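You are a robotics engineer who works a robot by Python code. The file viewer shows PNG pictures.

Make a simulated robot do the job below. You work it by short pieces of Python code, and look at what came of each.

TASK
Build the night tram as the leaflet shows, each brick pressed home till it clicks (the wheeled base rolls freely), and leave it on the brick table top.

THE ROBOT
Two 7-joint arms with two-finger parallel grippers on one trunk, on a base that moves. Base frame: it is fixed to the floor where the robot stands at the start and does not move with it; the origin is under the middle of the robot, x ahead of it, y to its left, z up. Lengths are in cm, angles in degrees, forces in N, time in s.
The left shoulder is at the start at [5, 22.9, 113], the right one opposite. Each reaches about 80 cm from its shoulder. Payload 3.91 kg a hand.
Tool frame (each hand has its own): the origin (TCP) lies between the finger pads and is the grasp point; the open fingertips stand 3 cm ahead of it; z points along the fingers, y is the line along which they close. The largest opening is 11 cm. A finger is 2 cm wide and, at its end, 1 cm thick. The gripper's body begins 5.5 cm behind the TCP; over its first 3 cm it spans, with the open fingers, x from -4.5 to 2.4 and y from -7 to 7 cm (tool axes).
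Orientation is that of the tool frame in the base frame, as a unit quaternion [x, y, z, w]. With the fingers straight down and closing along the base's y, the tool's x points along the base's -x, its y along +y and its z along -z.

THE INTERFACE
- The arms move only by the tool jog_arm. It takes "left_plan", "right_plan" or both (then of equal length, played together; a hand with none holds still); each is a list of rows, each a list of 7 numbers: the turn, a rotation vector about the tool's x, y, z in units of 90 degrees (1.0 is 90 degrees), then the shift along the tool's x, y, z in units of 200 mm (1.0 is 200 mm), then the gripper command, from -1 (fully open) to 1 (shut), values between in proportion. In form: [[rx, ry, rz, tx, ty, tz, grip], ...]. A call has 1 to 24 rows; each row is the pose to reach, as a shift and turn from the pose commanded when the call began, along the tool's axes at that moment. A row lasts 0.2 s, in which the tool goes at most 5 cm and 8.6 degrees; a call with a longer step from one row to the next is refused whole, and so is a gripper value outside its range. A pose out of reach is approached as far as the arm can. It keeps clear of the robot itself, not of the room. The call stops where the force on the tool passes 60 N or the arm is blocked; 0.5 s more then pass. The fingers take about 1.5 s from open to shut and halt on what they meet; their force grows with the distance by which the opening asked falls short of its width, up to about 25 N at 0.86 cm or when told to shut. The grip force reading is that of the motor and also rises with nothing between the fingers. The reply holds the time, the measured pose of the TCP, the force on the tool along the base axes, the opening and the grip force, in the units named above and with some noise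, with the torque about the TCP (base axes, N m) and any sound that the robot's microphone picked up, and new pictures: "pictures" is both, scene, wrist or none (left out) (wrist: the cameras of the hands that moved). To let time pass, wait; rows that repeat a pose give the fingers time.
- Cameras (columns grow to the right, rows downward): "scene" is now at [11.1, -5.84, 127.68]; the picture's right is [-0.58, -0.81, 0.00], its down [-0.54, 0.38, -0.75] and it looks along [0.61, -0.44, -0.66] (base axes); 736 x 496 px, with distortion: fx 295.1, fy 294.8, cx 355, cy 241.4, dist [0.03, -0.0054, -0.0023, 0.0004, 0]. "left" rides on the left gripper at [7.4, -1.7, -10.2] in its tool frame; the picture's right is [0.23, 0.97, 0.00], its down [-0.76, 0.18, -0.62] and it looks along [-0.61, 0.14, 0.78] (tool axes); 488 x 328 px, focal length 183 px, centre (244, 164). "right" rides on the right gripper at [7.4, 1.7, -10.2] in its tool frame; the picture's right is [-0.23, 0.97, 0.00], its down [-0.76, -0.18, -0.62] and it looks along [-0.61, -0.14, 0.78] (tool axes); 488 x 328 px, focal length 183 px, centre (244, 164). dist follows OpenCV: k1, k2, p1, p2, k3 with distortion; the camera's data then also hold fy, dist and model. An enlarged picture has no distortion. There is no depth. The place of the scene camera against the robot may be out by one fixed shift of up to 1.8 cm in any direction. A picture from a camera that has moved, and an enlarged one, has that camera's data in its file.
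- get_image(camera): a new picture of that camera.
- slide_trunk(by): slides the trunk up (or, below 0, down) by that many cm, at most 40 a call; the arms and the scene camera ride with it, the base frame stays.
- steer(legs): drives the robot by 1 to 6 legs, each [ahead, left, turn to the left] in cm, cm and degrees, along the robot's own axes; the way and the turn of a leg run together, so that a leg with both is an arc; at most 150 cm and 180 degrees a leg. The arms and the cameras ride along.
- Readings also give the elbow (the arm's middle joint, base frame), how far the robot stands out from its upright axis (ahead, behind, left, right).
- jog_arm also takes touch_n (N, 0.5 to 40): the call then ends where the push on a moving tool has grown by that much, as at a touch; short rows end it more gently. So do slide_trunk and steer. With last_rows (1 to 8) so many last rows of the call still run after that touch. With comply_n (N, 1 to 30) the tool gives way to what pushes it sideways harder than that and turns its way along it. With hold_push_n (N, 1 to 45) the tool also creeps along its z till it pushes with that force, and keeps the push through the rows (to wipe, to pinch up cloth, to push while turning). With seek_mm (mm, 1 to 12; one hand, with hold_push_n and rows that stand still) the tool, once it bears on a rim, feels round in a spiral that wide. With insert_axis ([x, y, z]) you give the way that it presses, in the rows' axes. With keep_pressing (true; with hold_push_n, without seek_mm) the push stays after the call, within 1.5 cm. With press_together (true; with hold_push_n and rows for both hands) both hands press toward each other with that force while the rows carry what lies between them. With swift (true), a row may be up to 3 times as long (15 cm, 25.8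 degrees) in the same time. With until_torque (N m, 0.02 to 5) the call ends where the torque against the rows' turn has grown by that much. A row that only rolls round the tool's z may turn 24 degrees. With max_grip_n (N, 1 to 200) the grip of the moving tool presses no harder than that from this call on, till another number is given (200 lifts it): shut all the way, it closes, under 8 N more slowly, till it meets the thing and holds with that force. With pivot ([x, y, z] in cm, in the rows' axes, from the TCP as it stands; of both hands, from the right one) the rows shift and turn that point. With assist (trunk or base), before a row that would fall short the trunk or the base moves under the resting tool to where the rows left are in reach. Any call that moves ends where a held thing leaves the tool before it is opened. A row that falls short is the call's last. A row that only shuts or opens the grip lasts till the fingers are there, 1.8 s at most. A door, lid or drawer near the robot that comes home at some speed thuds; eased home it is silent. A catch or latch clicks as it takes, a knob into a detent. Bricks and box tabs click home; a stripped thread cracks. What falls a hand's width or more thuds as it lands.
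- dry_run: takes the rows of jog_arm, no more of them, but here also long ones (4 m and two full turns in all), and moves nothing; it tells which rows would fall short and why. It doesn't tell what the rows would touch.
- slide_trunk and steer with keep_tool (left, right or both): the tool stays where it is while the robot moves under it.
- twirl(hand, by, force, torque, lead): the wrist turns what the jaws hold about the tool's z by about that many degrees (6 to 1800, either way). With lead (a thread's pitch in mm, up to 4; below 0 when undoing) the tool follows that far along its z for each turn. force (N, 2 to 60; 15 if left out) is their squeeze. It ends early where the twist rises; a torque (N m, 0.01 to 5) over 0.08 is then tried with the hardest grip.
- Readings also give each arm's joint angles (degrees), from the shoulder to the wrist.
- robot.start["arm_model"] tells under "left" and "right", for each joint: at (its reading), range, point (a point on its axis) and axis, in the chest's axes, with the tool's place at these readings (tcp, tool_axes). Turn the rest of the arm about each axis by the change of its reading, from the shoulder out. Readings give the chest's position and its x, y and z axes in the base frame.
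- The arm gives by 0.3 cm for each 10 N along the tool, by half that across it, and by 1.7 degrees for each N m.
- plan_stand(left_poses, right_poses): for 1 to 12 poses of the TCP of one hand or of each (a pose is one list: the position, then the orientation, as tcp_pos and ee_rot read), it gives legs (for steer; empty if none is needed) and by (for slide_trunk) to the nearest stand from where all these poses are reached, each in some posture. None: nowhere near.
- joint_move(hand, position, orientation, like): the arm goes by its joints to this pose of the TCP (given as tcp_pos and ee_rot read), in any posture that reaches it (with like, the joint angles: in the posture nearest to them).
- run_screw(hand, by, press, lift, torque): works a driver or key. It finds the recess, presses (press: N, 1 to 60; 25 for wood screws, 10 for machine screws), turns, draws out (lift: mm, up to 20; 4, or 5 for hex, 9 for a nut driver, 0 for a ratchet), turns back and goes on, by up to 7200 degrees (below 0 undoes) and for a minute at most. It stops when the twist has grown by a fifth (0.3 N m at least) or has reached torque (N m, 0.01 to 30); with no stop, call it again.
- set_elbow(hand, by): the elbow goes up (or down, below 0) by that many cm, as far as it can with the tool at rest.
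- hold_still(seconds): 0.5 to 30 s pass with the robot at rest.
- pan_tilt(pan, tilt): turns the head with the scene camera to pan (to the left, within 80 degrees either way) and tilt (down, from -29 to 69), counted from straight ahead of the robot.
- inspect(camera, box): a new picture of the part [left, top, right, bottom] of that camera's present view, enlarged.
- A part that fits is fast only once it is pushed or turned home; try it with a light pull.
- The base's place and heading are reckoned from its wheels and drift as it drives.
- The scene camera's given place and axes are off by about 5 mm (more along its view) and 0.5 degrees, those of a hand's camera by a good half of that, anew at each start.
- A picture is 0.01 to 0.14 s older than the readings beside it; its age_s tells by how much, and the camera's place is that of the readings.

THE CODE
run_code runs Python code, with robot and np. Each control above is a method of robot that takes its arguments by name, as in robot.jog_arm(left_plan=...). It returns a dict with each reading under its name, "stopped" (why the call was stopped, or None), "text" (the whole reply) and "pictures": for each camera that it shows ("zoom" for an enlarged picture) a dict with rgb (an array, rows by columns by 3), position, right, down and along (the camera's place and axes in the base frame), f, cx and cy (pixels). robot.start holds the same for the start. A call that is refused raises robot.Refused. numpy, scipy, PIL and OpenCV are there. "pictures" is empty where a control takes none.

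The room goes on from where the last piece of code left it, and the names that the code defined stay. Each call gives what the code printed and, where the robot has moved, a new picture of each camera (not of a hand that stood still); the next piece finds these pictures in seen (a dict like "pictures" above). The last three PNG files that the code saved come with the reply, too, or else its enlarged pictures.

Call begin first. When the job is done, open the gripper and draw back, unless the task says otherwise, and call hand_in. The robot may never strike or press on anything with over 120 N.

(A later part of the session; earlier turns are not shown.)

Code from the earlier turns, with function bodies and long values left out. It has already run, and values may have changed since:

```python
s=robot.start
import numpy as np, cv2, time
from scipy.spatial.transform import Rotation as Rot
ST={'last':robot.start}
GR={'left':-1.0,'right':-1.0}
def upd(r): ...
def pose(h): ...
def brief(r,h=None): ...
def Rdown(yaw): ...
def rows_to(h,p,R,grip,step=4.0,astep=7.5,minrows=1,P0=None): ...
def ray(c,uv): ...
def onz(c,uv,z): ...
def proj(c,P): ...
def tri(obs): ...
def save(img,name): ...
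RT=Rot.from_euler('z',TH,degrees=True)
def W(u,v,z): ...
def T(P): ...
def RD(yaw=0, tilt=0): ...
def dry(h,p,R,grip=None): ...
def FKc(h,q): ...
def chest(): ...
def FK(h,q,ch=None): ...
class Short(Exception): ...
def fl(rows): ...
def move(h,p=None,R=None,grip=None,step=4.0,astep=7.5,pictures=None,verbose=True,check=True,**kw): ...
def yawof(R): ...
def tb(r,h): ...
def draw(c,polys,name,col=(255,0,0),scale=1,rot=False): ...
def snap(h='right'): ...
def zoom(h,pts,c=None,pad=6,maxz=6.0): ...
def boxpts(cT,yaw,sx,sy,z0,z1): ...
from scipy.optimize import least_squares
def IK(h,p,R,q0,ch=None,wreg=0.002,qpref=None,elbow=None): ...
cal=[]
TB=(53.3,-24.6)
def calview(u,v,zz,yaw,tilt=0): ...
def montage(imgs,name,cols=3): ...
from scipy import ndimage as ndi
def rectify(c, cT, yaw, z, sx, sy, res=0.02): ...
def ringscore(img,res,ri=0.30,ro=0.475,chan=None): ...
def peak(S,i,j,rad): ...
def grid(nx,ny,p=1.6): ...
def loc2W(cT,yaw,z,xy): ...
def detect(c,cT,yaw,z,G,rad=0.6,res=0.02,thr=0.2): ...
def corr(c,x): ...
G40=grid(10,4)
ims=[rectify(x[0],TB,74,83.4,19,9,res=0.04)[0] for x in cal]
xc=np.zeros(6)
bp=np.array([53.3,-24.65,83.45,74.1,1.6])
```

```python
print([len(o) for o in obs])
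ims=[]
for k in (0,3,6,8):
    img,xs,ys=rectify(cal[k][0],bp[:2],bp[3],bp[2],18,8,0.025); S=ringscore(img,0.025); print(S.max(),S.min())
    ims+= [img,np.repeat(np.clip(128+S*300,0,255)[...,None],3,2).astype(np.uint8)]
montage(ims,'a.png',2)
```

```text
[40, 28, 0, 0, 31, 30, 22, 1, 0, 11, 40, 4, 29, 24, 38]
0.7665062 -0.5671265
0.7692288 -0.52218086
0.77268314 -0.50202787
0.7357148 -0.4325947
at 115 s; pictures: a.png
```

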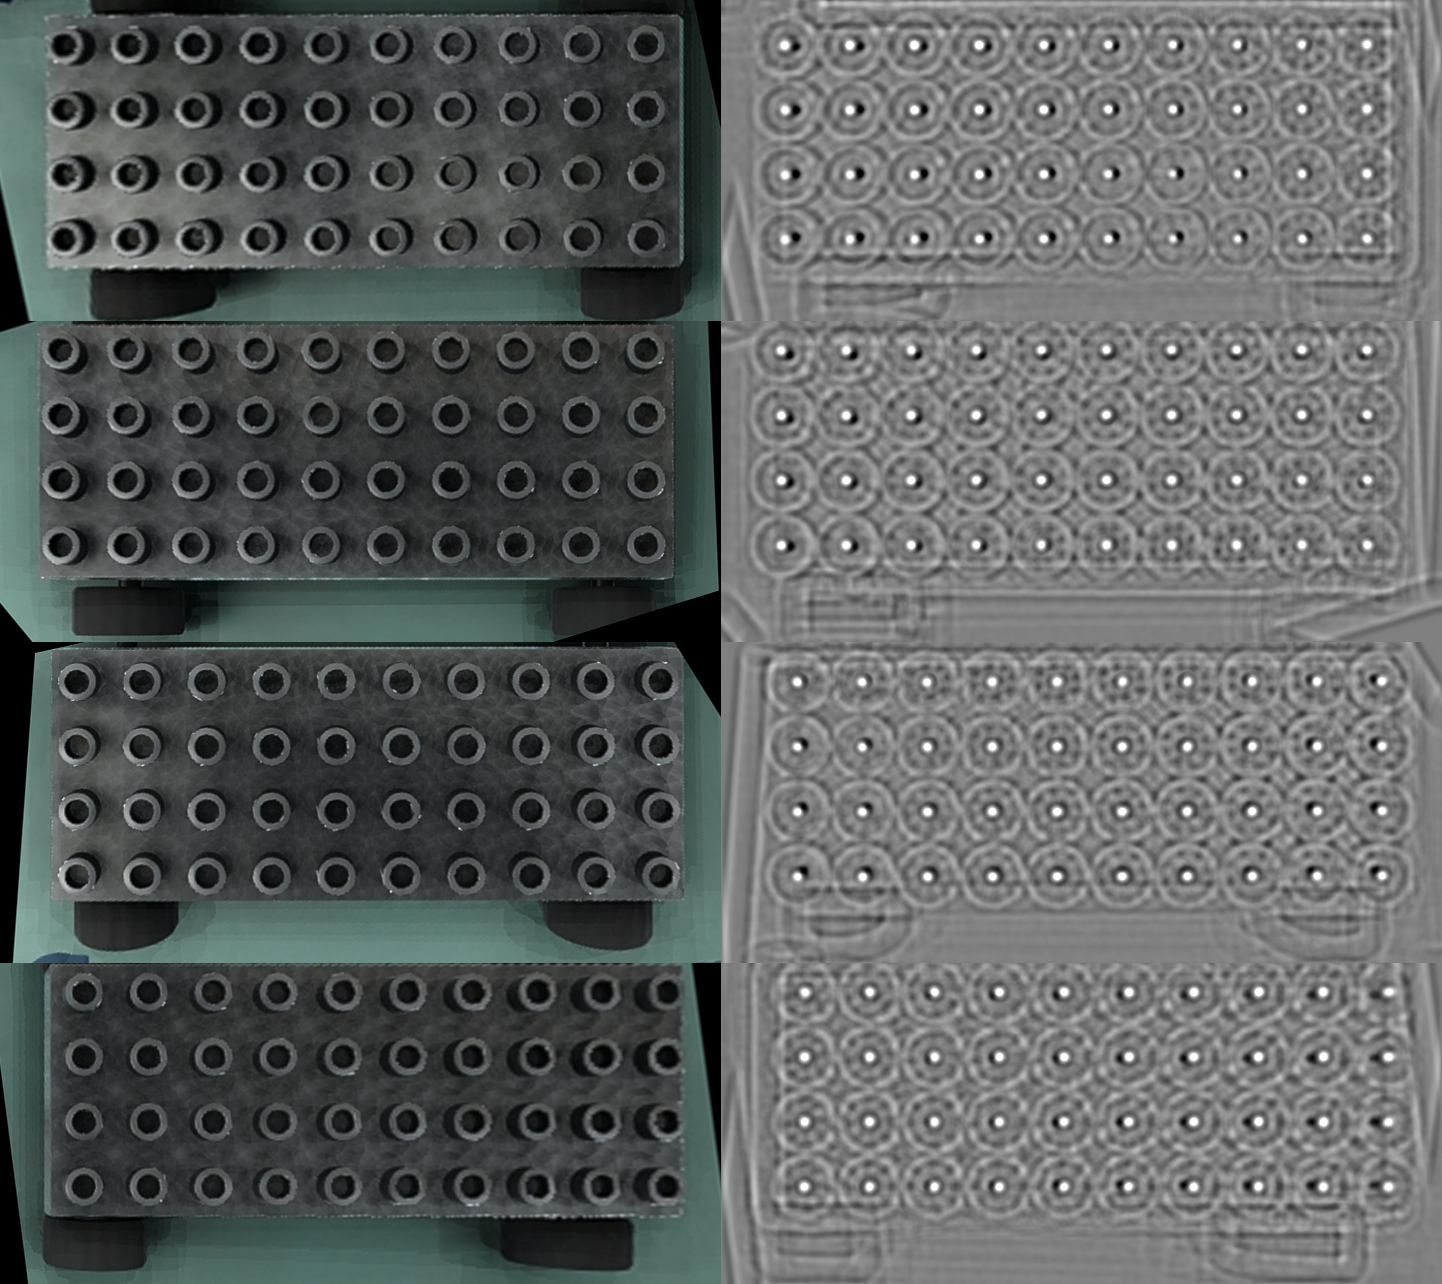

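```python
def detect(c,cT,yaw,z,G,rad=0.7,res=0.025,thr=0.3,lrad=0.2):
    sx=2*np.abs(G[:,0]).max()+2*rad+2.2; sy=2*np.abs(G[:,1]).max()+2*rad+2.2
    img,xs,ys=rectify(c,cT,yaw,z,sx,sy,res); S=ringscore(img,res); out=[]
    Sm=ndi.gaussian_filter(np.clip(S,0,1)**3,0.06/res); n=int(rad/res); acc=np.zeros((2*n+1,2*n+1))
    ij=[(int(round((g[1]-ys[0])/res)),int(round((g[0]-xs[0])/res))) for g in G]
    for i,j in ij: acc+=Sm[i-n:i+n+1,j-n:j+n+1]
    di,dj=np.array(np.unravel_index(np.argmax(acc),acc.shape))-n
    for k,(i,j) in enumerate(ij):
        a,b,s=peak(S,i+di,j+dj,int(lrad/res))
        if s>thr:
            uv=proj(c,loc2W(cT,yaw,z,[xs[0]+b*res,ys[0]+a*res]))[0]
            if 4<uv[0]<c['rgb'].shape[1]-4 and 4<uv[1]<c['rgb'].shape[0]-4: out.append((k,uv,s))
    return out
xc=np.zeros(6); bp=np.array([53.8,-24.8,83.6,74.1,1.6])
for it in range(3):
    obs=[detect(corr(x[0],xc),bp[:2],bp[3],bp[2],G40*bp[4]/1.6) for x in cal]
    s=least_squares(f,np.r_[xc,bp],loss='soft_l1',f_scale=0.04); xc=s.x[:6]; bp=s.x[6:]
    print([len(o) for o in obs],np.round(s.x,3).tolist(),np.sqrt(np.mean(f(s.x)**2)))
for e in f(s.x,True): print(np.round(np.median(e,0),3).tolist(),np.round(e.std(0),3).tolist())
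```

```text
[40, 36, 40, 40, 40, 39, 40, 40, 40, 39, 40, 28, 29, 37, 38] [0.03, -0.195, 0.012, -0.313, 0.206, 0.274, 54.028, -24.784, 83.75, 73.857, 1.592] 0.037314209851814564
[40, 36, 40, 40, 40, 39, 40, 40, 40, 39, 40, 28, 29, 37, 38] [0.03, -0.195, 0.011, -0.315, 0.208, 0.275, 54.028, -24.784, 83.752, 73.855, 1.592] 0.03722847495668596
[40, 36, 40, 40, 40, 39, 40, 40, 40, 39, 40, 28, 29, 37, 38] [0.03, -0.195, 0.011, -0.316, 0.208, 0.275, 54.028, -24.784, 83.752, 73.855, 1.592] 0.037228621198936364
[-0.121, -0.001] [0.006, 0.01]
[-0.021, 0.01] [0.009, 0.02]
[0.005, 0.038] [0.007, 0.006]
[-0.002, -0.045] [0.008, 0.008]
[0.018, -0.074] [0.011, 0.016]
[0.074, 0.097] [0.012, 0.012]
[-0.038, -0.028] [0.009, 0.021]
[0.038, -0.003] [0.006, 0.007]
[-0.018, 0.072] [0.01, 0.013]
[0.014, -0.057] [0.006, 0.008]
[0.009, 0.022] [0.009, 0.006]
[0.079, 0.033] [0.007, 0.011]
[-0.012, 0.019] [0.015, 0.015]
[0.007, -0.027] [0.012, 0.023]
[0.007, 0.022] [0.015, 0.01]
at 115 s; pictures: none, as the robot has not moved
```

```python
XC={'right':xc.copy(),'left':np.zeros(6)}
r=move('right',W(56,-52,106),RD(-105))
r=upd(robot.pan_tilt(pan=-18,tilt=50))
r=robot.inspect(camera='scene',box=[190,160,540,420]); ZO=r['pictures']['zoom']
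img,xs,ys=rectify(ZO,(74,-22),-90,81.8,76,64,res=0.06)
save(img[::-1],'a.png'); print(img.shape)
```

```text
right T [ 55.73 -52.06 105.9 ] yaw -105.0 z [ 0.    0.01 -1.  ] F [ 0.19  0.05 -1.1 ] w 10.98 gf 0.2 |  
(1067, 1267, 3)
at 118 s; pictures: scene, right, a.png
```

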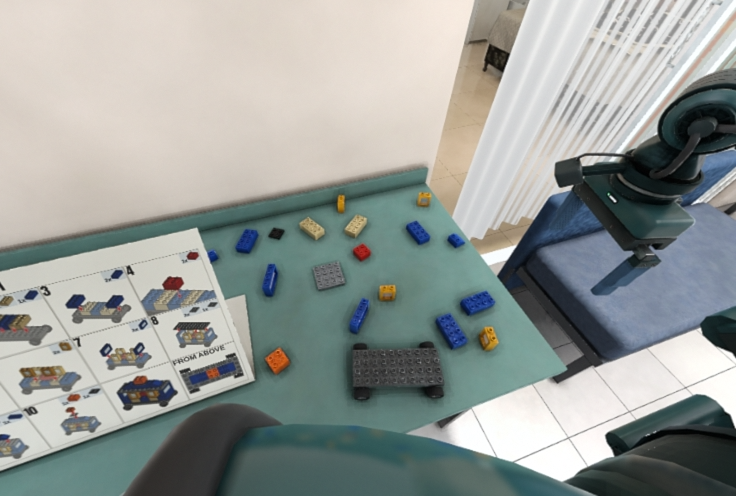

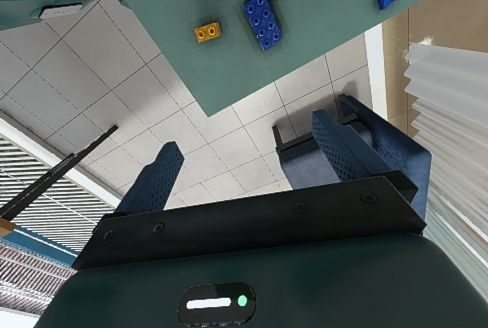

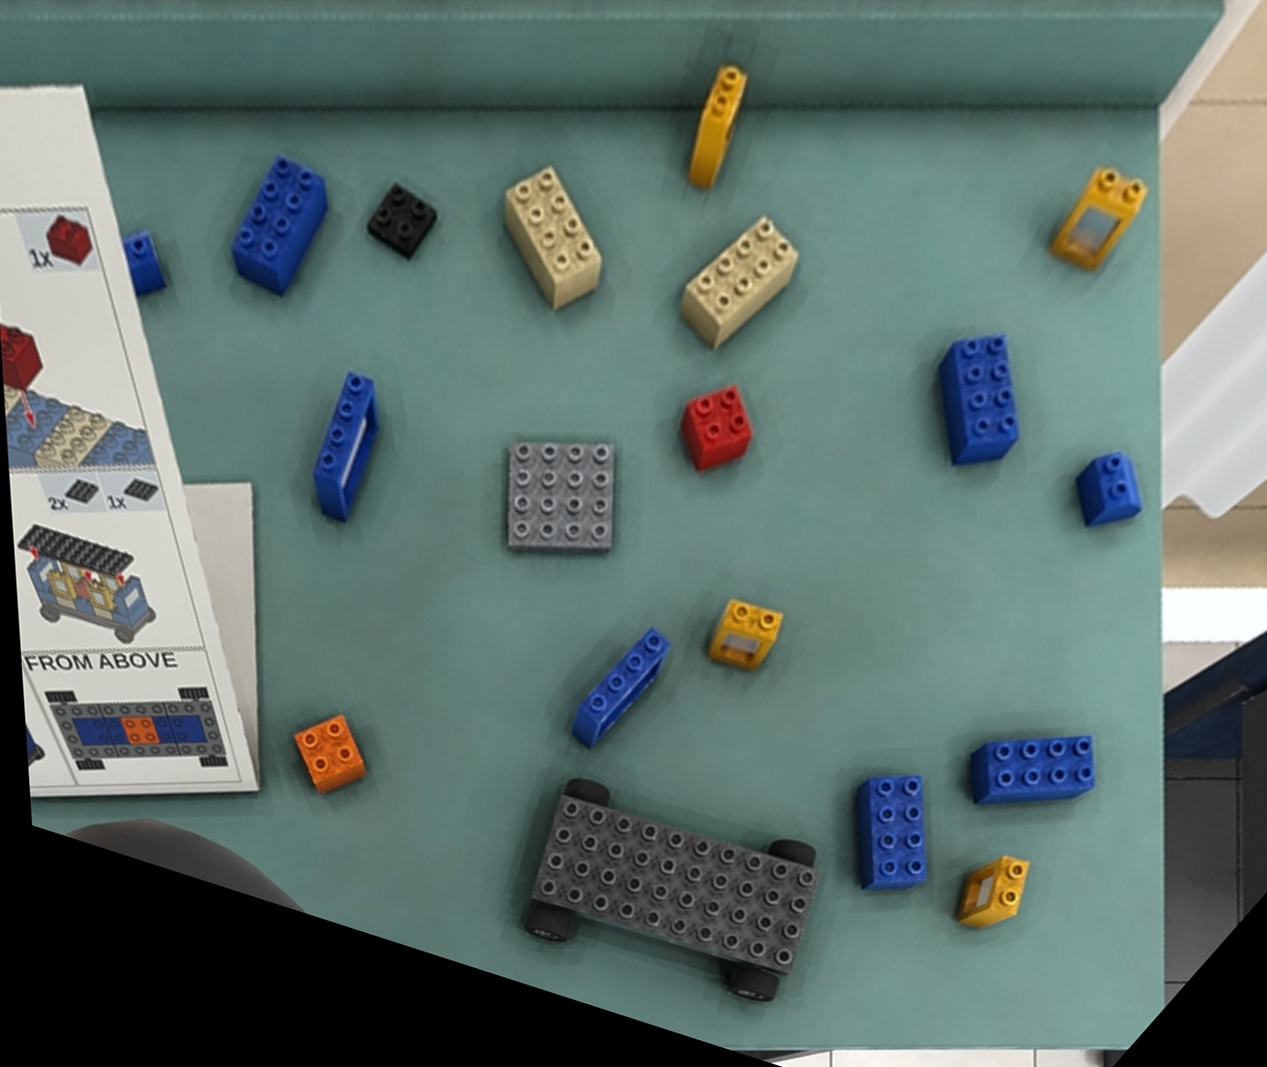

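```python
ZT=80.0; SH=0.35
KIND={'b24':(4,2,1.92),'b22':(2,2,1.92),'p22':(2,2,0.64),'p44':(4,4,0.64),'p34':(4,3,0.64),'w2':(2,1,3.84),'w4':(4,1,3.84),'slope':(2,1,1.92)}
raw={'blueA':('b24',282,210,-23),'black':('p22',400,215,33),'tanA':('b24',553,218,27),'tanB':('b24',742,268,-47),'yA':('w2',726,88,-22),'yB':('w2',1121,183,68),
'blueB':('b24',988,385,10),'slope1':('slope',1116,475,10),'red':('b22',719,415,16),'g44':('p44',562,491,0),'bwA':('w4',342,420,-21),'bwB':('w4',625,671,-43),'yC':('w2',754,614,76),
'orange':('b22',328,747,20),'blueC':('b24',900,826,2),'blueD':('b24',1043,762,93),'yD':('w2',1011,883,-8)}
PART={}
o=T(ZO['position'])
for n,(k,cx,cy,yw) in raw.items():
    p=np.array([106-0.06*cy,16-0.06*cx,81.8]); z=ZT+KIND[k][2]+SH
    p=o+(p-o)*(z-o[2])/(81.8-o[2]); PART[n]=dict(kind=k,c=p[:2],yaw=float(yw),z=z)
    print(n,p)
def cc(c,h='right'): return corr(c,XC[h])
def search(c,cT,yaw,z,G,rad=1.2,dyaw=8,res=0.03):
    L=2*np.linalg.norm(G,axis=1).max()+2*rad+2.2
    img,xs,ys=rectify(c,cT,yaw,z,L,L,res); S=ringscore(img,res)
    Sm=ndi.gaussian_filter(np.clip(S,0,1)**3,0.07/res); n=int(rad/res); best=(-1,)
    for a in np.arange(-dyaw,dyaw+0.1,1.0):
        ca,sa=np.cos(np.radians(a)),np.sin(np.radians(a)); acc=np.zeros((2*n+1,2*n+1))
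        for g in G:
            i=int(round((sa*g[0]+ca*g[1]-ys[0])/res)); j=int(round((ca*g[0]-sa*g[1]-xs[0])/res)); acc+=Sm[i-n:i+n+1,j-n:j+n+1]
        m=acc.max()
        if m>best[0]:
            di,dj=np.array(np.unravel_index(np.argmax(acc),acc.shape))-n; best=(m,a,di*res,dj*res)
    return T(loc2W(cT,yaw,z,[best[3],best[2]])[0])[:2], yaw+best[1]
def fit(cams,cT,yaw,z,G,freez=False,rad=1.2,dyaw=8,thr=0.28):
    obs=[]
    for c in cams:
        c0,y0=search(c,cT,yaw,z,G,rad,dyaw); obs.append(detect(c,c0,y0,z,G,rad=0.1,thr=thr,lrad=0.18))
    def f(x):
        e=[]
        for c,ob in zip(cams,obs):
            if ob: e.append((proj(c,loc2W(x[:2],x[2],x[3] if freez else z,G[[o[0] for o in ob]]))-np.array([o[1] for o in ob]))/c['f']*16)
        return np.concatenate(e).ravel()
    s=least_squares(f,np.r_[c0,y0,z] if freez else np.r_[c0,y0],loss='soft_l1',f_scale=0.04)
    return dict(c=s.x[:2],yaw=float(s.x[2]),z=float(s.x[3]) if freez else z,n=[len(o) for o in obs],rms=float(np.sqrt(np.mean(f(s.x)**2))),sc=float(np.mean([o[2] for ob in obs for o in ob])))
def pG(n): k=KIND[PART[n]['kind']]; return grid(k[0],k[1])
def pzoom(n,h='right',c=None,m=1.5):
    p=PART[n]; k=KIND[p['kind']]
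    return cc(zoom(h,boxpts(p['c'],p['yaw'],k[0]*1.6+m,k[1]*1.6+m,p['z']-k[2]-SH,p['z']),c),h)
def fs(d): return 'c %s yaw %.1f z %.2f n %s rms %.3f sc %.2f'%(d['c'],d['yaw'],d['z'],d['n'],d['rms'],d['sc'])
V={n:[] for n in PART}
for P,yw,names in [((60,-42,96),-105,['blueC','blueD','yD']),((58,-44,96),-20,['blueC','blueD','yD']),((56,-44,96),-190,['blueC','blueD','yD'])]:
    move('right',W(*P),RD(yw)); upd(robot.hold_still(seconds=0.5)); c=snap()
    for n in names: V[n].append(pzoom(n,c=c))
for n in ['blueC','blueD','yD']:
    p=PART[n]; print(n,fs(fit(V[n],p['c'],p['yaw'],p['z'],pG(n),freez=True)))
montage([c['rgb'] for n in ['blueC','blueD','yD'] for c in V[n]],'a.png')
```

```text
blueA [92.95 -1.01 82.27]
black [93.88 -7.94 80.99]
tanA [ 92.47 -17.14  82.27]
tanB [ 89.49 -28.38  82.27]
yA [ 98.1  -26.9   84.19]
yB [ 92.64 -49.6   84.19]
blueB [ 82.53 -43.02  82.27]
slope1 [ 77.18 -50.64  82.27]
red [ 80.75 -27.01  82.27]
g44 [ 77.08 -17.8   80.99]
bwA [79.02 -4.83 84.19]
bwB [ 64.6  -21.09  84.19]
yC [ 67.87 -28.51  84.19]
orange [60.99 -3.75 82.27]
blueC [ 56.29 -37.78  82.27]
blueD [ 60.1  -46.29  82.27]
yD [ 52.41 -43.28  84.19]
right T [ 60.26 -42.16  96.05] yaw -105.1 z [-0.01 -0.01 -1.  ] F [-0.19  0.36 -0.9 ] w 10.98 gf 0.1 |  
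right T [ 57.91 -43.9   96.09] yaw -20.0 z [ 0. -0. -1.] F [ 0.09 -0.39  0.  ] w 10.98 gf 0.1 |  
right T [ 55.96 -43.85  95.99] yaw 170.2 z [-0.  0. -1.] F [-0.15 -0.24  0.3 ] w 10.98 gf 0.1 |  
blueC c [ 56.42 -38.38] yaw 2.1 z 81.93 n [6, 6, 8] rms 0.366 sc 0.71
blueD c [ 60.01 -47.17] yaw 93.7 z 82.56 n [4, 4, 4] rms 0.073 sc 0.78
yD c [ 52.35 -43.82] yaw -7.0 z 84.41 n [1, 1, 1] rms 0.077 sc 0.78
at 129 s; pictures: scene, right, a.png
```

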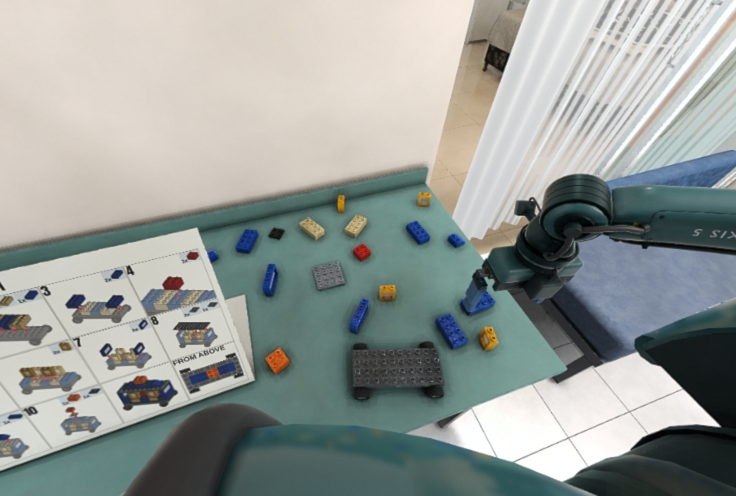

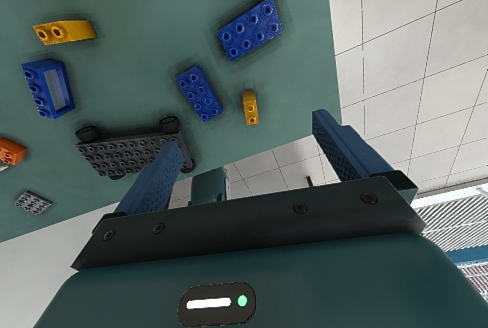

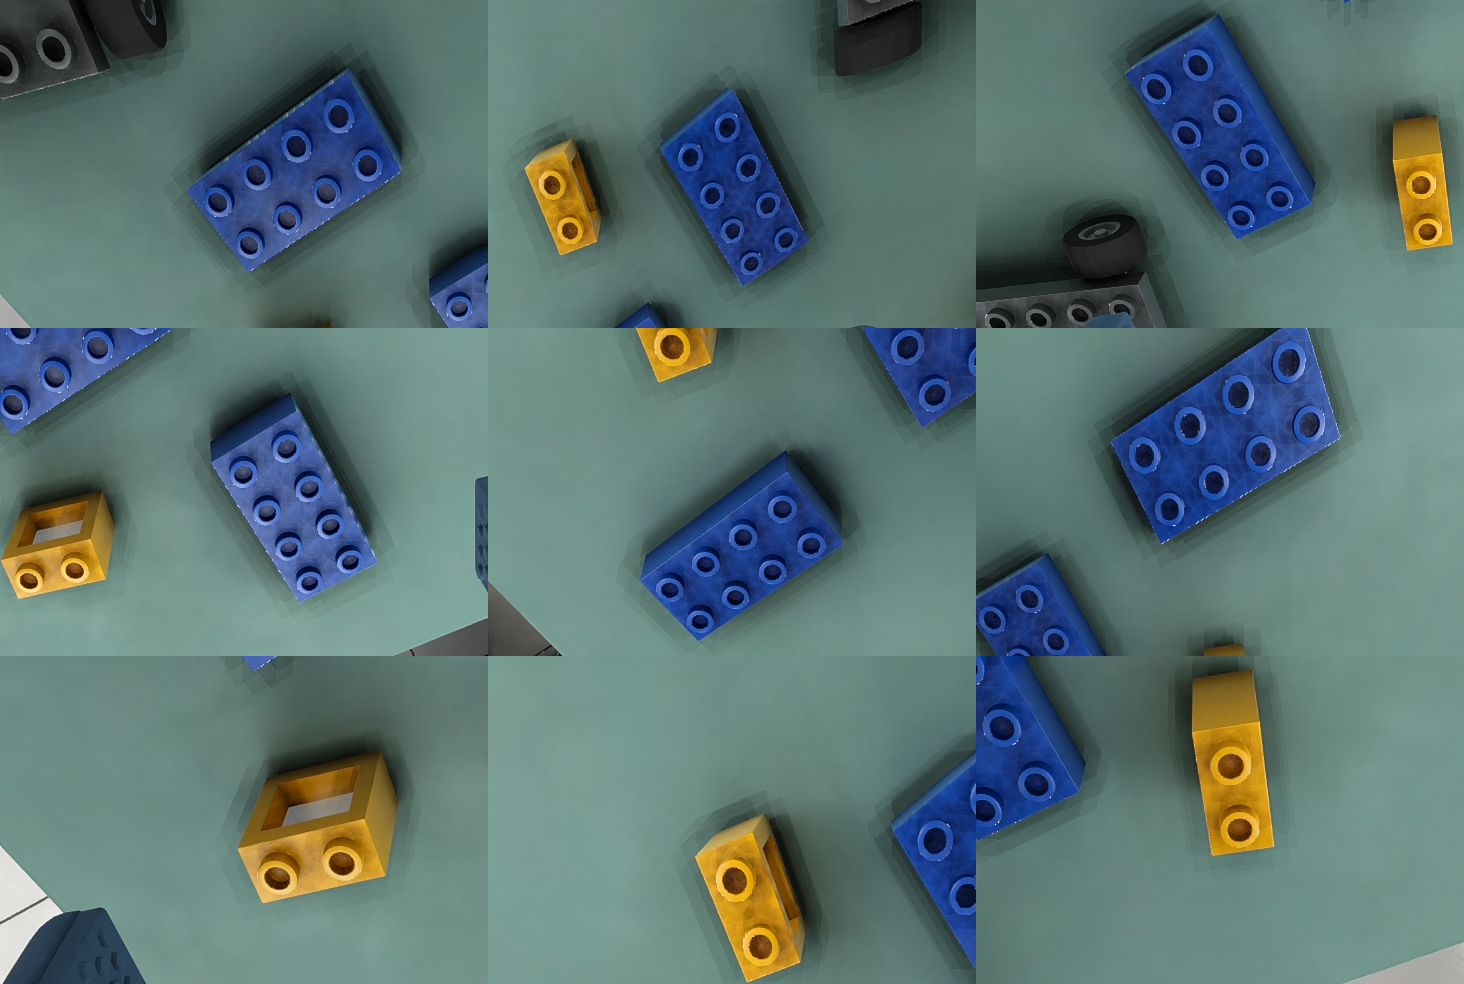

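```python
for n in ['blueC','blueD','yD']:
    p=PART[n]; d=fit(V[n],p['c'],p['yaw'],p['z']+0.3,pG(n),freez=True,rad=2.8); print(n,fs(d),'shift',d['c']-p['c'])
    for c in V[n]: print('    ',fs(fit([c],d['c'],d['yaw'],d['z'],pG(n),freez=True,rad=0.5)))
```

```text
blueC c [ 57.75 -38.51] yaw 2.7 z 82.51 n [8, 8, 8] rms 0.082 sc 0.66 shift [ 1.46 -0.72]
     c [ 57.8  -38.59] yaw 2.8 z 82.28 n [8] rms 0.002 sc 0.64
     c [ 57.88 -38.34] yaw 2.8 z 82.35 n [8] rms 0.002 sc 0.65
     c [ 57.58 -38.54] yaw 2.7 z 82.26 n [8] rms 0.002 sc 0.71
blueD c [ 61.6  -47.07] yaw 93.7 z 82.56 n [8, 8, 8] rms 0.075 sc 0.66 shift [ 1.5  -0.78]
     c [ 61.72 -47.17] yaw 94.0 z 82.44 n [8] rms 0.002 sc 0.63
     c [ 61.8  -46.96] yaw 93.9 z 82.35 n [8] rms 0.001 sc 0.70
     c [ 61.51 -47.15] yaw 94.0 z 82.27 n [8] rms 0.003 sc 0.65
yD c [ 53.91 -44.12] yaw -14.1 z 84.41 n [2, 2, 2] rms 0.077 sc 0.65 shift [ 1.5  -0.85]
     c [ 53.94 -44.24] yaw -14.0 z 84.26 n [2] rms 0.000 sc 0.64
     c [ 54.01 -44.  ] yaw -14.3 z 84.23 n [2] rms 0.000 sc 0.62
     c [ 53.76 -44.21] yaw -14.0 z 84.28 n [2] rms 0.000 sc 0.69
at 129 s; pictures: none, as the robot has not moved
```

```python
for n in PART: PART[n]['c']=PART[n]['c']+np.array([1.45,-0.78]); PART[n]['z']+=0.1
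def rel(h,dT=(0,0,0),dyaw=0,grip=None,n=None,step=4.0,hold=0,verbose=True,**kw):
    # relative move in table axes from the commanded pose
    p0,R0=pose(h)
    if grip is None: grip=GR[h]
    GR[h]=grip
    d=R0.inv().apply(RT.apply(dT)); rv=R0.inv().apply([0,0,np.radians(dyaw)])
    n=n or int(max(1,np.ceil(np.linalg.norm(d)/step),np.ceil(abs(dyaw)/7.5)))
    rows=[list(rv*(i/n)/(np.pi/2))+list(d*(i/n)/20)+[grip] for i in range(1,n+1)]
    rows+= [rows[-1]]*hold
    r=upd(robot.jog_arm(**{h+'_plan':fl(rows)},**kw))
    if verbose: tb(r,h)
    return r
def gw(w): return float(np.clip(1-2*w/11,-1,1))
def grip(h,w,**kw): return rel(h,grip=gw(w),**kw)
move('right',W(70,-40,90),RD(-105))
grip('right',0.3)
move('right',W(70,-40,84.5),RD(-105))
r=rel('right',(0,0,-2.4),n=24,touch_n=2.5,pictures='wrist')
print(r['text'])
r=upd(robot.hold_still(seconds=0.6)); tb(r,'right')
```

```text
right T [ 70.08 -40.02  90.05] yaw -105.1 z [ 0. -0. -1.] F [ 0.19 -0.36  0.3 ] w 10.98 gf 0.2 |  
right T [ 70.09 -40.    90.04] yaw -105.1 z [ 0. -0. -1.] F [-0.66 -0.68 -0.2 ] w 0.4 gf 0.1 |  
right T [ 69.94 -39.98  84.15] yaw -105.1 z [ 0. -0. -1.] F [ 0.48 -0.71  0.  ] w 0.4 gf 0.0 |  
right T [ 69.96 -40.15  82.98] yaw -105.1 z [ 0. -0. -1.] F [0.47 1.04 1.  ] w 0.4 gf 0.0 | stopped in row 16 (right hand): the force on the tool changed by as much as was asked; the commanded pose now lies on the row's line, as far along as the tool got stopped in row 16 (right hand): the force on the tool changed by as much as was asked; the commanded pose now lies on the row's line, as far along as the tool got
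time: 138.0
left_tcp_pos: [55.09, 17.36, 117.08]
left_ee_rot: [-0.398, 0.918, 0.0, 0.001]
left_contact_force: [-0.3, 0.5, -0.3]
left_wrist_torque: [0.0, 0.02, 0.03]
left_grip_width: 11.0
left_finger_force: 0.1
left_joint angles: [112.9, 104.8, -82.7, 137.3, -71.4, 113.9, -83.5]
left_elbow: [36.37, 36.76, 122.92]
right_tcp_pos: [58.46, -55.58, 82.98]
right_ee_rot: [0.861, 0.509, 0.0, 0.001]
right_contact_force: [0.7, 0.9, 1.0]
right_wrist_torque: [0.02, 0.0, -0.02]
right_grip_width: 0.4
right_finger_force: 0.0
right_joint angles: [51.9, 55.5, -81.2, 92.3, -113.0, 68.4, -35.3]
right_elbow: [32.88, -65.94, 113.98]
right joints allow a turn about the tool's z of: [210.0, -140.0]
trunk travel left (down, up): [-47.4, 2.9]
robot x, y, heading: [24.46, -15.39, -13.4]
stands out: [48.8, 29.5, 59.6, 53.8]
chest position: [24.06, -15.33, 125.27]
chest axes: [[0.9723, -0.2338, 0.0001], [0.2338, 0.9723, 0.0], [0.0, 0.0001, 1.0]]
head pan, tilt: [-18.0, 50.0]
stopped in row 16 (right hand): the force on the tool changed by as much as was asked; the commanded pose now lies on the row's line, as far along as the tool got
right T [ 69.96 -40.16  82.98] yaw -105.1 z [ 0. -0. -1.] F [0.29 0.07 0.3 ] w 0.4 gf 0.0 |
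at 139 s; pictures: scene, right
```

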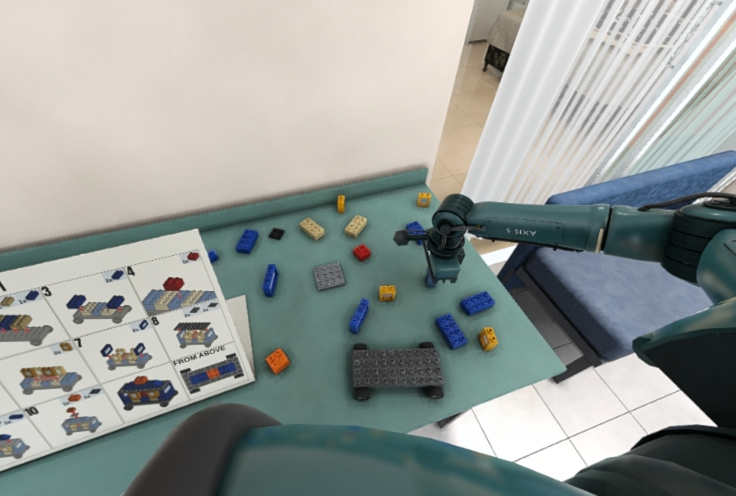

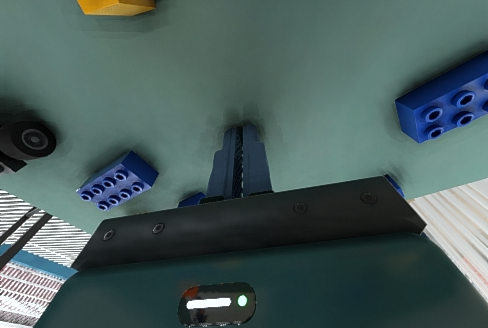

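```python
za=robot.inspect(camera='scene',box=[400,235,480,295])['pictures']['zoom']
rel('right',(0,0,4))
grip('right',4.0)
r=upd(robot.hold_still(seconds=0.5))
c=snap(); p0,R0=pose('right')
Ac=Rot.from_matrix(np.array([c['right'],c['down'],c['along']]).T)
print('mount',R0.inv().apply(c['position']-p0),np.round((R0.inv()*Ac).as_matrix().T,4).tolist())
Ms=[];Ps=[]
for z,c_,r_ in cal:
    R_=Rot.from_quat(r_['right_ee_rot']); Ms.append((R_.inv()*Rot.from_matrix(np.array([c_['right'],c_['down'],c_['along']]).T)).as_quat()); Ps.append(R_.inv().apply(c_['position']-np.array(r_['right_tcp_pos'])))
MR=Rot.from_quat(Ms).mean(); MP=np.mean(Ps,0); print(np.round(MP,3).tolist(),np.std(Ps,0),np.round(MR.as_matrix().T,4).tolist(),np.degrees((MR.inv()*Rot.from_quat(Ms)).magnitude()))
z=cc(robot.inspect(camera='right',box=[175,100,315,205])['pictures']['zoom'])
def TP(pts): return p0+R0.apply(pts)
w=r['right_grip_width']/2
polys=[TP([[1,s*w,-3],[1,s*w,3],[-1,s*w,3],[-1,s*w,-3]]) for s in(-1,1)]+[TP([[1,s*w,3],[1,s*(w+1),3],[1,s*(w+1),0]]) for s in(-1,1)]
draw(z,polys,'a.png',scale=2); save(za['rgb'],'b.png')
```

```text
right T [ 69.97 -40.07  87.08] yaw -105.1 z [ 0.  0. -1.] F [-0.27  0.24 -0.6 ] w 0.4 gf 0.1 |  
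right T [ 69.98 -40.08  87.08] yaw -105.1 z [ 0.  0. -1.] F [-0.03 -0.32  0.3 ] w 3.99 gf 0.1 |  
mount [  7.5    1.78 -10.29] [[-0.2239, 0.9746, 0.0011], [-0.7623, -0.1744, -0.6233], [-0.6073, -0.1403, 0.782]]
[7.375, 1.719, -10.295] [0.07 0.09 0.07] [[-0.2272, 0.9738, -0.0008], [-0.7615, -0.1782, -0.6232], [-0.607, -0.141, 0.7821]] [0.1  0.06 0.12 0.15 0.13 0.13 0.15 0.13 0.27 0.08 0.15 0.02 0.11 0.19 0.12]
at 141 s; pictures: scene, right, a.png, b.png
```

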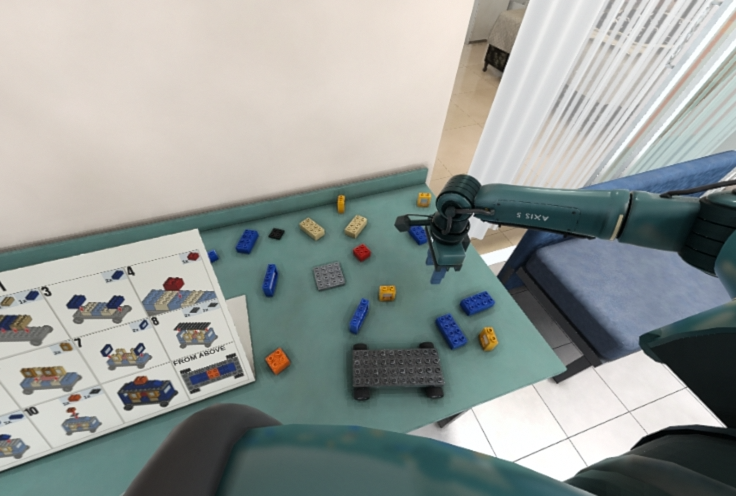

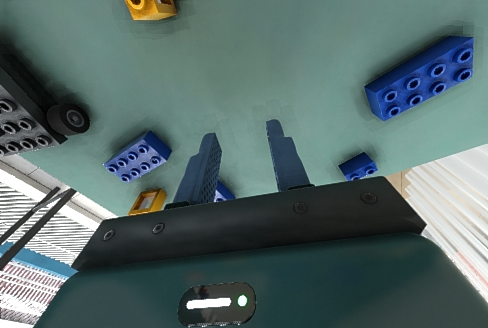

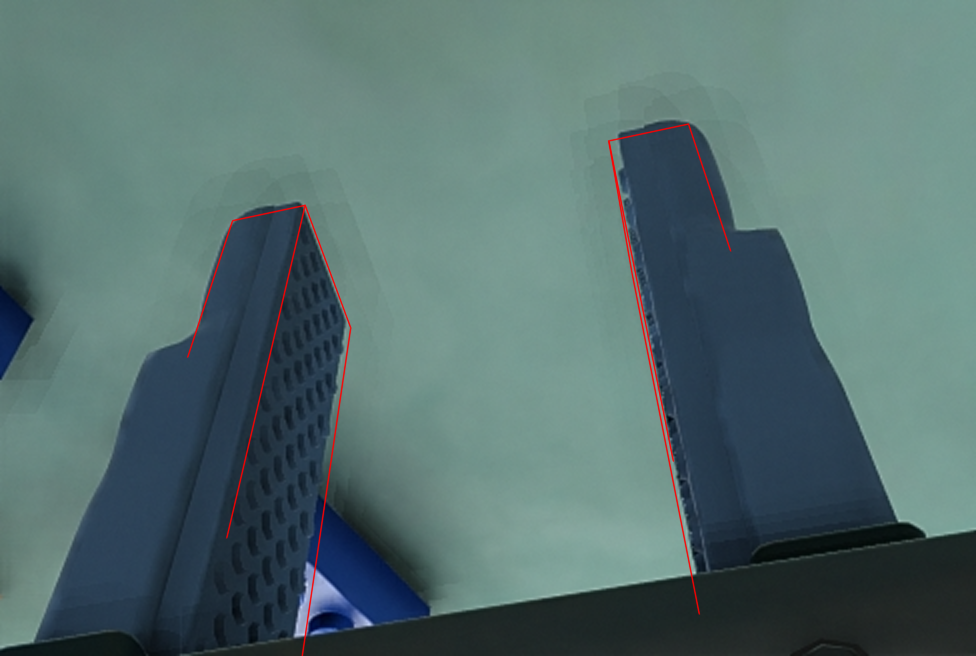

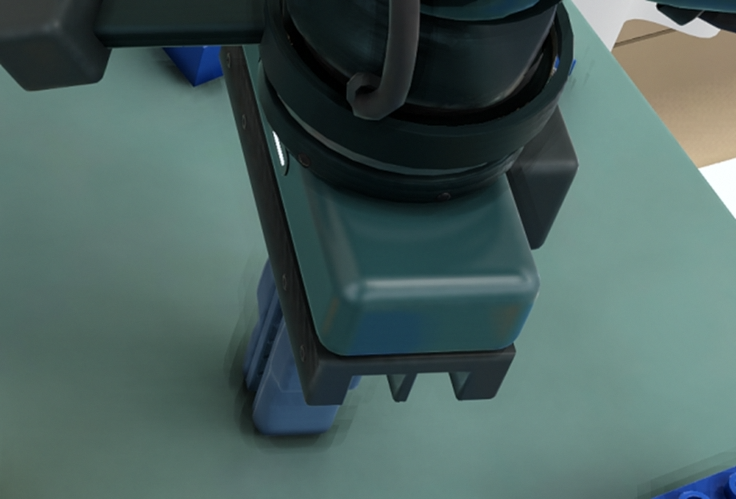

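```python
move('right',W(60,-38,90),RD(-105))
PART['blueC'].update(c=np.array([57.75,-38.5]),yaw=2.8,z=82.3)
p=PART['blueC']; c0=None
for i in range(8):
    r=upd(robot.hold_still(seconds=0.7))
    z=pzoom('blueC')
    if c0 is None: c0=z
    d=fit([z],p['c'],p['yaw'],p['z'],pG('blueC'),freez=True,rad=0.5,dyaw=2)
    zz=dict(z); 
    for k in('position','right','down','along'): zz[k]=c0[k]
    d2=fit([zz],p['c'],p['yaw'],p['z'],pG('blueC'),freez=True,rad=0.5,dyaw=2)
    print(T(r['right_tcp_pos']),'cam',T(z['position']),'fit',d['c'],'%.2f %.2f'%(d['yaw'],d['z']),'fixedcam',d2['c'],'%.2f %.2f'%(d2['yaw'],d2['z']))
```

```text
right T [ 60.06 -38.06  89.9 ] yaw -105.1 z [ 0.  0. -1.] F [-0.68  0.25 -0.3 ] w 3.99 gf 0.2 |  
[ 60.09 -38.05  89.91] cam [ 63.86 -31.35 100.16] fit [ 57.84 -38.5 ] 2.78 82.35 fixedcam [ 57.84 -38.5 ] 2.78 82.35
[ 60.09 -38.05  89.91] cam [ 63.85 -31.35 100.16] fit [ 57.83 -38.51] 2.77 82.35 fixedcam [ 57.84 -38.51] 2.77 82.35
[ 60.08 -38.05  89.9 ] cam [ 63.85 -31.35 100.16] fit [ 57.84 -38.51] 2.78 82.35 fixedcam [ 57.85 -38.51] 2.77 82.35
[ 60.08 -38.05  89.9 ] cam [ 63.85 -31.35 100.16] fit [ 57.84 -38.5 ] 2.78 82.35 fixedcam [ 57.85 -38.5 ] 2.78 82.35
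[ 60.08 -38.05  89.9 ] cam [ 63.85 -31.35 100.16] fit [ 57.84 -38.51] 2.77 82.35 fixedcam [ 57.85 -38.5 ] 2.78 82.35
[ 60.08 -38.05  89.9 ] cam [ 63.85 -31.35 100.16] fit [ 57.84 -38.51] 2.77 82.35 fixedcam [ 57.85 -38.5 ] 2.77 82.35
[ 60.08 -38.05  89.9 ] cam [ 63.85 -31.35 100.16] fit [ 57.84 -38.5 ] 2.77 82.36 fixedcam [ 57.85 -38.5 ] 2.78 82.35
[ 60.08 -38.05  89.9 ] cam [ 63.85 -31.35 100.16] fit [ 57.84 -38.5 ] 2.77 82.36 fixedcam [ 57.85 -38.5 ] 2.78 82.35
at 147 s; pictures: scene, right, 234_zoom.png, 237_zoom.png, 240_zoom.png
```

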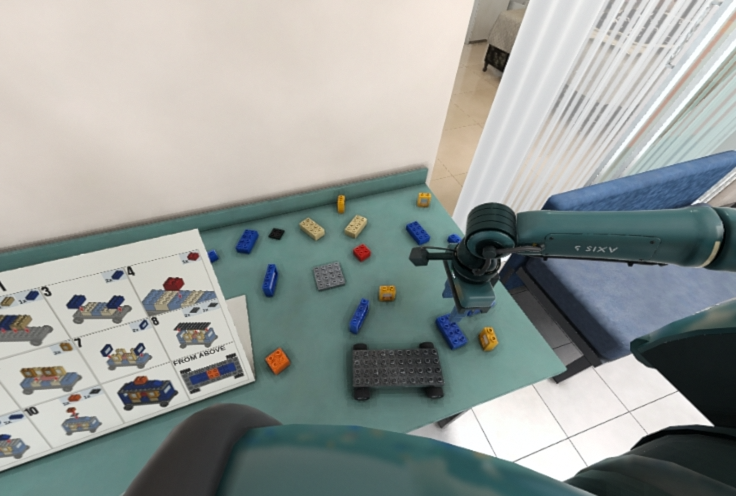

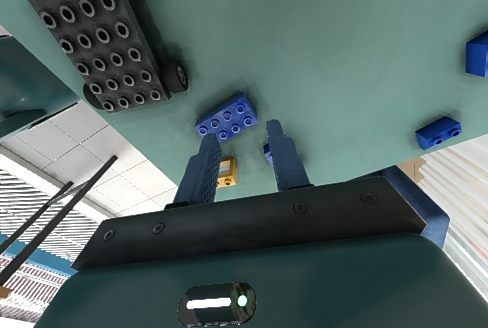

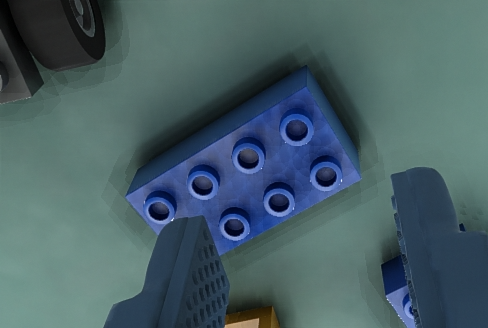

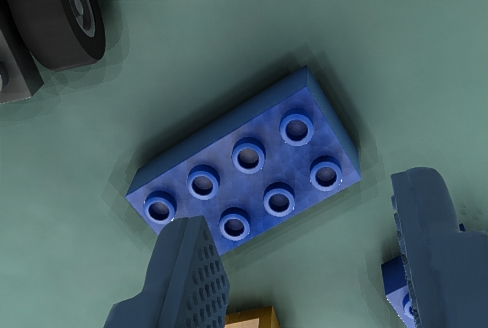

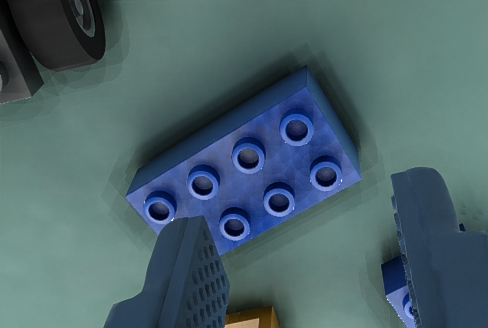

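```python
SH=0.38
def toolpose(c):
    # tool pose belonging to a CORRECTED camera dict
    A2=Rot.from_matrix(np.array([c['right'],c['down'],c['along']]).T)
    A=A2*Rot.from_rotvec(XC['right'][3:],degrees=True).inv()
    pos=np.array(c['position'])-A.apply(XC['right'][:3])
    R=A*MR.inv(); return pos-R.apply(MP),R
def obox(center,R,half): return (np.array(center,float),R,np.array(half,float))
def handboxes(c,w):
    p,R=toolpose(c); B=[]
    for s in(-1,1):
        B.append(obox(p+R.apply([0,s*(w/2+0.5),1.5]),R,[1.05,0.55,1.55]))
        B.append(obox(p+R.apply([0,s*(w/2+0.85),-2.6]),R,[1.15,0.9,3.0]))
    B.append(obox(p+R.apply([-1,0,-7]),R,[3.5,7,1.55]))
    return B
def hidden(c,P,B):
    P=np.atleast_2d(P); o=np.array(c['position']); out=np.zeros(len(P),bool)
    for cen,R,half in B:
        a=R.inv().apply(o-cen); d=R.inv().apply(P-o)
        with np.errstate(all='ignore'):
            t1=(-half-a)/d; t2=(half-a)/d
        tn=np.minimum(t1,t2).max(1); tf=np.maximum(t1,t2).min(1)
        out|=(tn<tf)&(tn<0.995)&(tf>0)
    return out
def visible(c,P,B):
    ok=np.ones(len(P),bool); H,Wd=c['rgb'].shape[:2]
    for dx,dy in((0.4,0),(-0.4,0),(0,0.4),(0,-0.4)):
        Q=P+[dx,dy,0]; ok&=~hidden(c,Q,B); uv=proj(c,Q); ok&=(uv[:,0]>1)&(uv[:,0]<Wd-2)&(uv[:,1]>1)&(uv[:,1]<H-2)
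    return ok
def fit3(cams,x0,S,B=(),rad=0.7,zsig=0.15,thr=0.3,dyaw=0):
    # x=(u,v,z,yaw); S local stud tops (N,3)
    x0=np.array(x0,float); x=x0.copy()
    for it in range(2):
        obs=[]
        for c in cams:
            ok=visible(c,loc2W(x[:2],x[3],x[2],S),B)
            for zl in np.unique(np.round(S[ok,2],2)):
                idx=np.where(ok&(np.abs(S[:,2]-zl)<0.01))[0]
                c0,y0=x[:2],x[3]
                if it==0 and dyaw: c0,y0=search(c,x[:2],x[3],x[2]+zl,S[idx,:2],rad,dyaw)
                for k,uv,s in detect(c,c0,y0,x[2]+zl,S[idx,:2],rad=rad if(it==0 and not dyaw) else 0.1,thr=thr,lrad=0.15): obs.append((c,idx[k],uv,s))
        if len(obs)<1: return None
        def f(y):
            return np.r_[np.concatenate([(proj(c,loc2W(y[:2],y[3],y[2],S[k]))[0]-uv)/c['f']*16 for c,k,uv,s in obs]),(y[2]-x0[2])/zsig*0.006,(y[3]-x0[3])*0.001]
        s_=least_squares(f,x,loss='soft_l1',f_scale=0.015); x=s_.x
    e=f(x)[:-2].reshape(-1,2)
    return dict(x=x,c=x[:2],z=x[2],yaw=x[3],n=len(obs),rms=float(np.sqrt(np.mean(e**2))),med=float(np.median(np.linalg.norm(e,axis=1))),sc=float(np.mean([o[3] for o in obs])))
def pS(n): G=pG(n); return np.c_[G,np.zeros(len(G))]
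def px(n): p=PART[n]; return np.r_[p['c'],p['z'],p['yaw']]
for n,p in PART.items(): p['z']=ZT+KIND[p['kind']][2]+SH
def locate(n,rad=1.0,dyaw=8,m=1.5):
    w=ST['last']['right_grip_width']
    z=pzoom(n,m=m+rad); d=fit3([z],px(n),pS(n),handboxes(z,w),rad=rad,dyaw=dyaw,zsig=0.1)
    print(n,fs(d) if d else None,'of',len(pS(n)))
    return d,z
def wrap(a,per=360): return (a+per/2)%per-per/2
def handyaw(axis,pref=-110):
    # hand yaw whose closing line (yaw+90) is along axis, nearest to pref
    return pref+wrap(axis-90-pref,180)
move('right',W(57.8,-38.5,89),RD(handyaw(2.8)),grip=gw(8.4))
upd(robot.hold_still(seconds=0.5))
d,z=locate('blueC'); tp,tR=toolpose(z); print(T(tp),yawof(tR))
```

```text
right T [ 57.76 -38.45  89.04] yaw -86.9 z [-0.01 -0.01 -1.  ] F [-0.17 -0.56 -0.4 ] w 8.45 gf 0.1 |  
blueC c [ 57.78 -38.39] yaw 2.8 z 82.20 n 8 rms 0.003 sc 0.67 of 8
[ 57.75 -38.38  88.9 ] -86.847936104542
at 149 s; pictures: scene, right, 246_zoom.png
```

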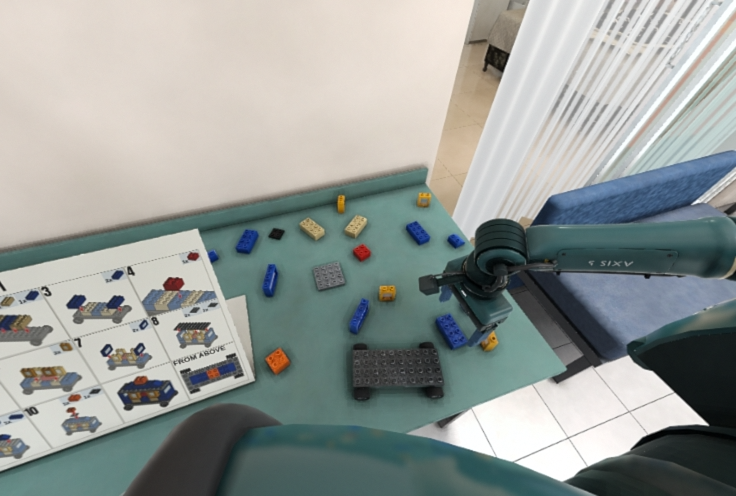

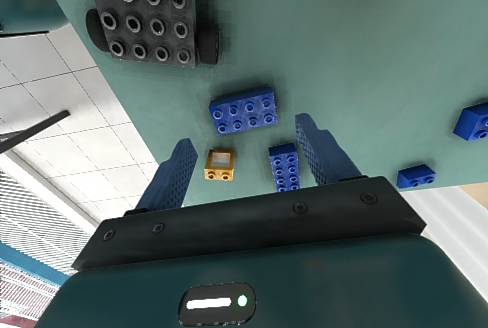

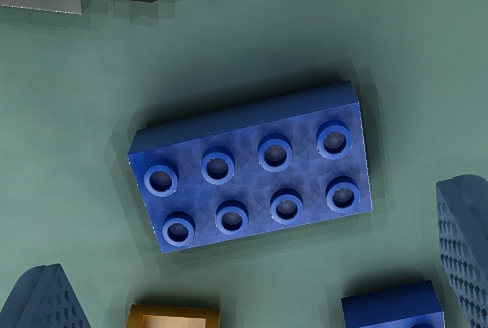

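```python
CM={h:pose(h) for h in('left','right')}
def sync(h): CM[h]=pose(h)
def jog(h,rows,**kw):
    r=upd(robot.jog_arm(**{h+'_plan':fl(rows)},**kw))
    p,R=CM[h]; l=np.array(rows[-1]); p=p+R.apply(l[3:6]*20); R=R*Rot.from_rotvec(l[:3]*np.pi/2)
    pm,Rm=pose(h); e=(R.inv()*Rm).as_rotvec()
    if r['stopped'] or np.linalg.norm(pm-p)>0.7 or np.degrees(np.linalg.norm(e))>1.5 or 'hold_push_n' in kw:
        CM[h]=(pm,R*Rot.from_rotvec(e*(1 if np.degrees(np.linalg.norm(e))>1.5 else 0.2)))
    else:
        g=0.3 if np.abs(l[:6]).max()>0.01 else 0.0
        CM[h]=(p+g*(pm-p),R*Rot.from_rotvec(e*g))
    return r
def move(h,p=None,R=None,grip=None,step=4.0,astep=7.5,verbose=True,check=True,hold=1,**kw):
    if grip is None: grip=GR[h]
    if np.linalg.norm(CM[h][0]-pose(h)[0])>0.7: sync(h)
    if p is None: p=CM[h][0]
    if R is None: R=CM[h][1]
    if check:
        t=dry(h,p,R)
        if 'every row is in reach' not in t: raise Short(t)
    GR[h]=grip
    while True:
        rows=rows_to(h,p,R,grip,step,astep,P0=CM[h]); more=len(rows)>24
        if len(rows)+hold<=24 and 'touch_n' not in kw: rows=rows+[rows[-1]]*hold
        r=jog(h,rows[:24],**kw)
        if r['stopped'] or not more: break
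    if verbose: tb(r,h)
    return r
def rel(h,dT=(0,0,0),dyaw=0,grip=None,n=None,step=4.0,hold=1,verbose=True,level=False,**kw):
    if np.linalg.norm(CM[h][0]-pose(h)[0])>1.7: sync(h)
    p0,R0=CM[h]
    if grip is None: grip=GR[h]
    GR[h]=grip
    R1=RD(yawof(R0)+dyaw) if level else Rot.from_euler('z',dyaw,degrees=True)*R0
    d=R0.inv().apply(RT.apply(dT)); rv=(R0.inv()*R1).as_rotvec()
    n=n or int(max(1,np.ceil(np.linalg.norm(d)/step),np.ceil(abs(dyaw)/7.5)))
    rows=[list(rv*(i/n)/(np.pi/2))+list(d*(i/n)/20)+[grip] for i in range(1,n+1)]
    if 'touch_n' not in kw: rows+=[rows[-1]]*min(hold,24-n)
    r=jog(h,rows,**kw)
    if verbose: tb(r,h)
    return r
def still(s=0.5): return upd(robot.hold_still(seconds=s))
def approach(n,d,z,axis_off=0,tipz=0.25,off=(0,0),stop_above=0.0):
    tp,tR=toolpose(z); t=T(tp); k=KIND[PART[n]['kind']]
    c=T(loc2W(d['c'],d['yaw'],0,list(off))[0])[:2]
    ztar=d['z']-SH-k[2]+tipz+3+stop_above
    dy=wrap(d['yaw']+axis_off-90-yawof(tR),180)
    return np.r_[c-t[:2],ztar-t[2]],dy
dv,dy=approach('blueC',d,z); print(dv,dy)
PART['blueC'].update(c=d['c'],yaw=d['yaw'])
rel('right',(dv[0],dv[1],0),dy,level=True)
r=rel('right',(0,0,dv[2]),step=1.0,touch_n=6)
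d,z=locate('blueC',rad=0.5,dyaw=0); print(approach('blueC',d,z))
```

```text
[ 0.03 -0.01 -5.75] -0.362007423575335
right T [ 57.82 -38.48  89.06] yaw -87.4 z [-0.  0. -1.] F [ 0.38 -0.73 -0.8 ] w 8.45 gf 0.0 |  
right T [ 57.74 -38.58  83.2 ] yaw -87.3 z [-0.  0. -1.] F [ 0.32 -0.03 -1.2 ] w 8.45 gf 0.2 |  
blueC c [ 57.78 -38.44] yaw 2.7 z 82.29 n 8 rms 0.007 sc 0.64 of 8
(array([-0.06,  0.17,  0.06]), np.float64(0.25374212446533306))
at 152 s; pictures: scene, right, 251_zoom.png
```

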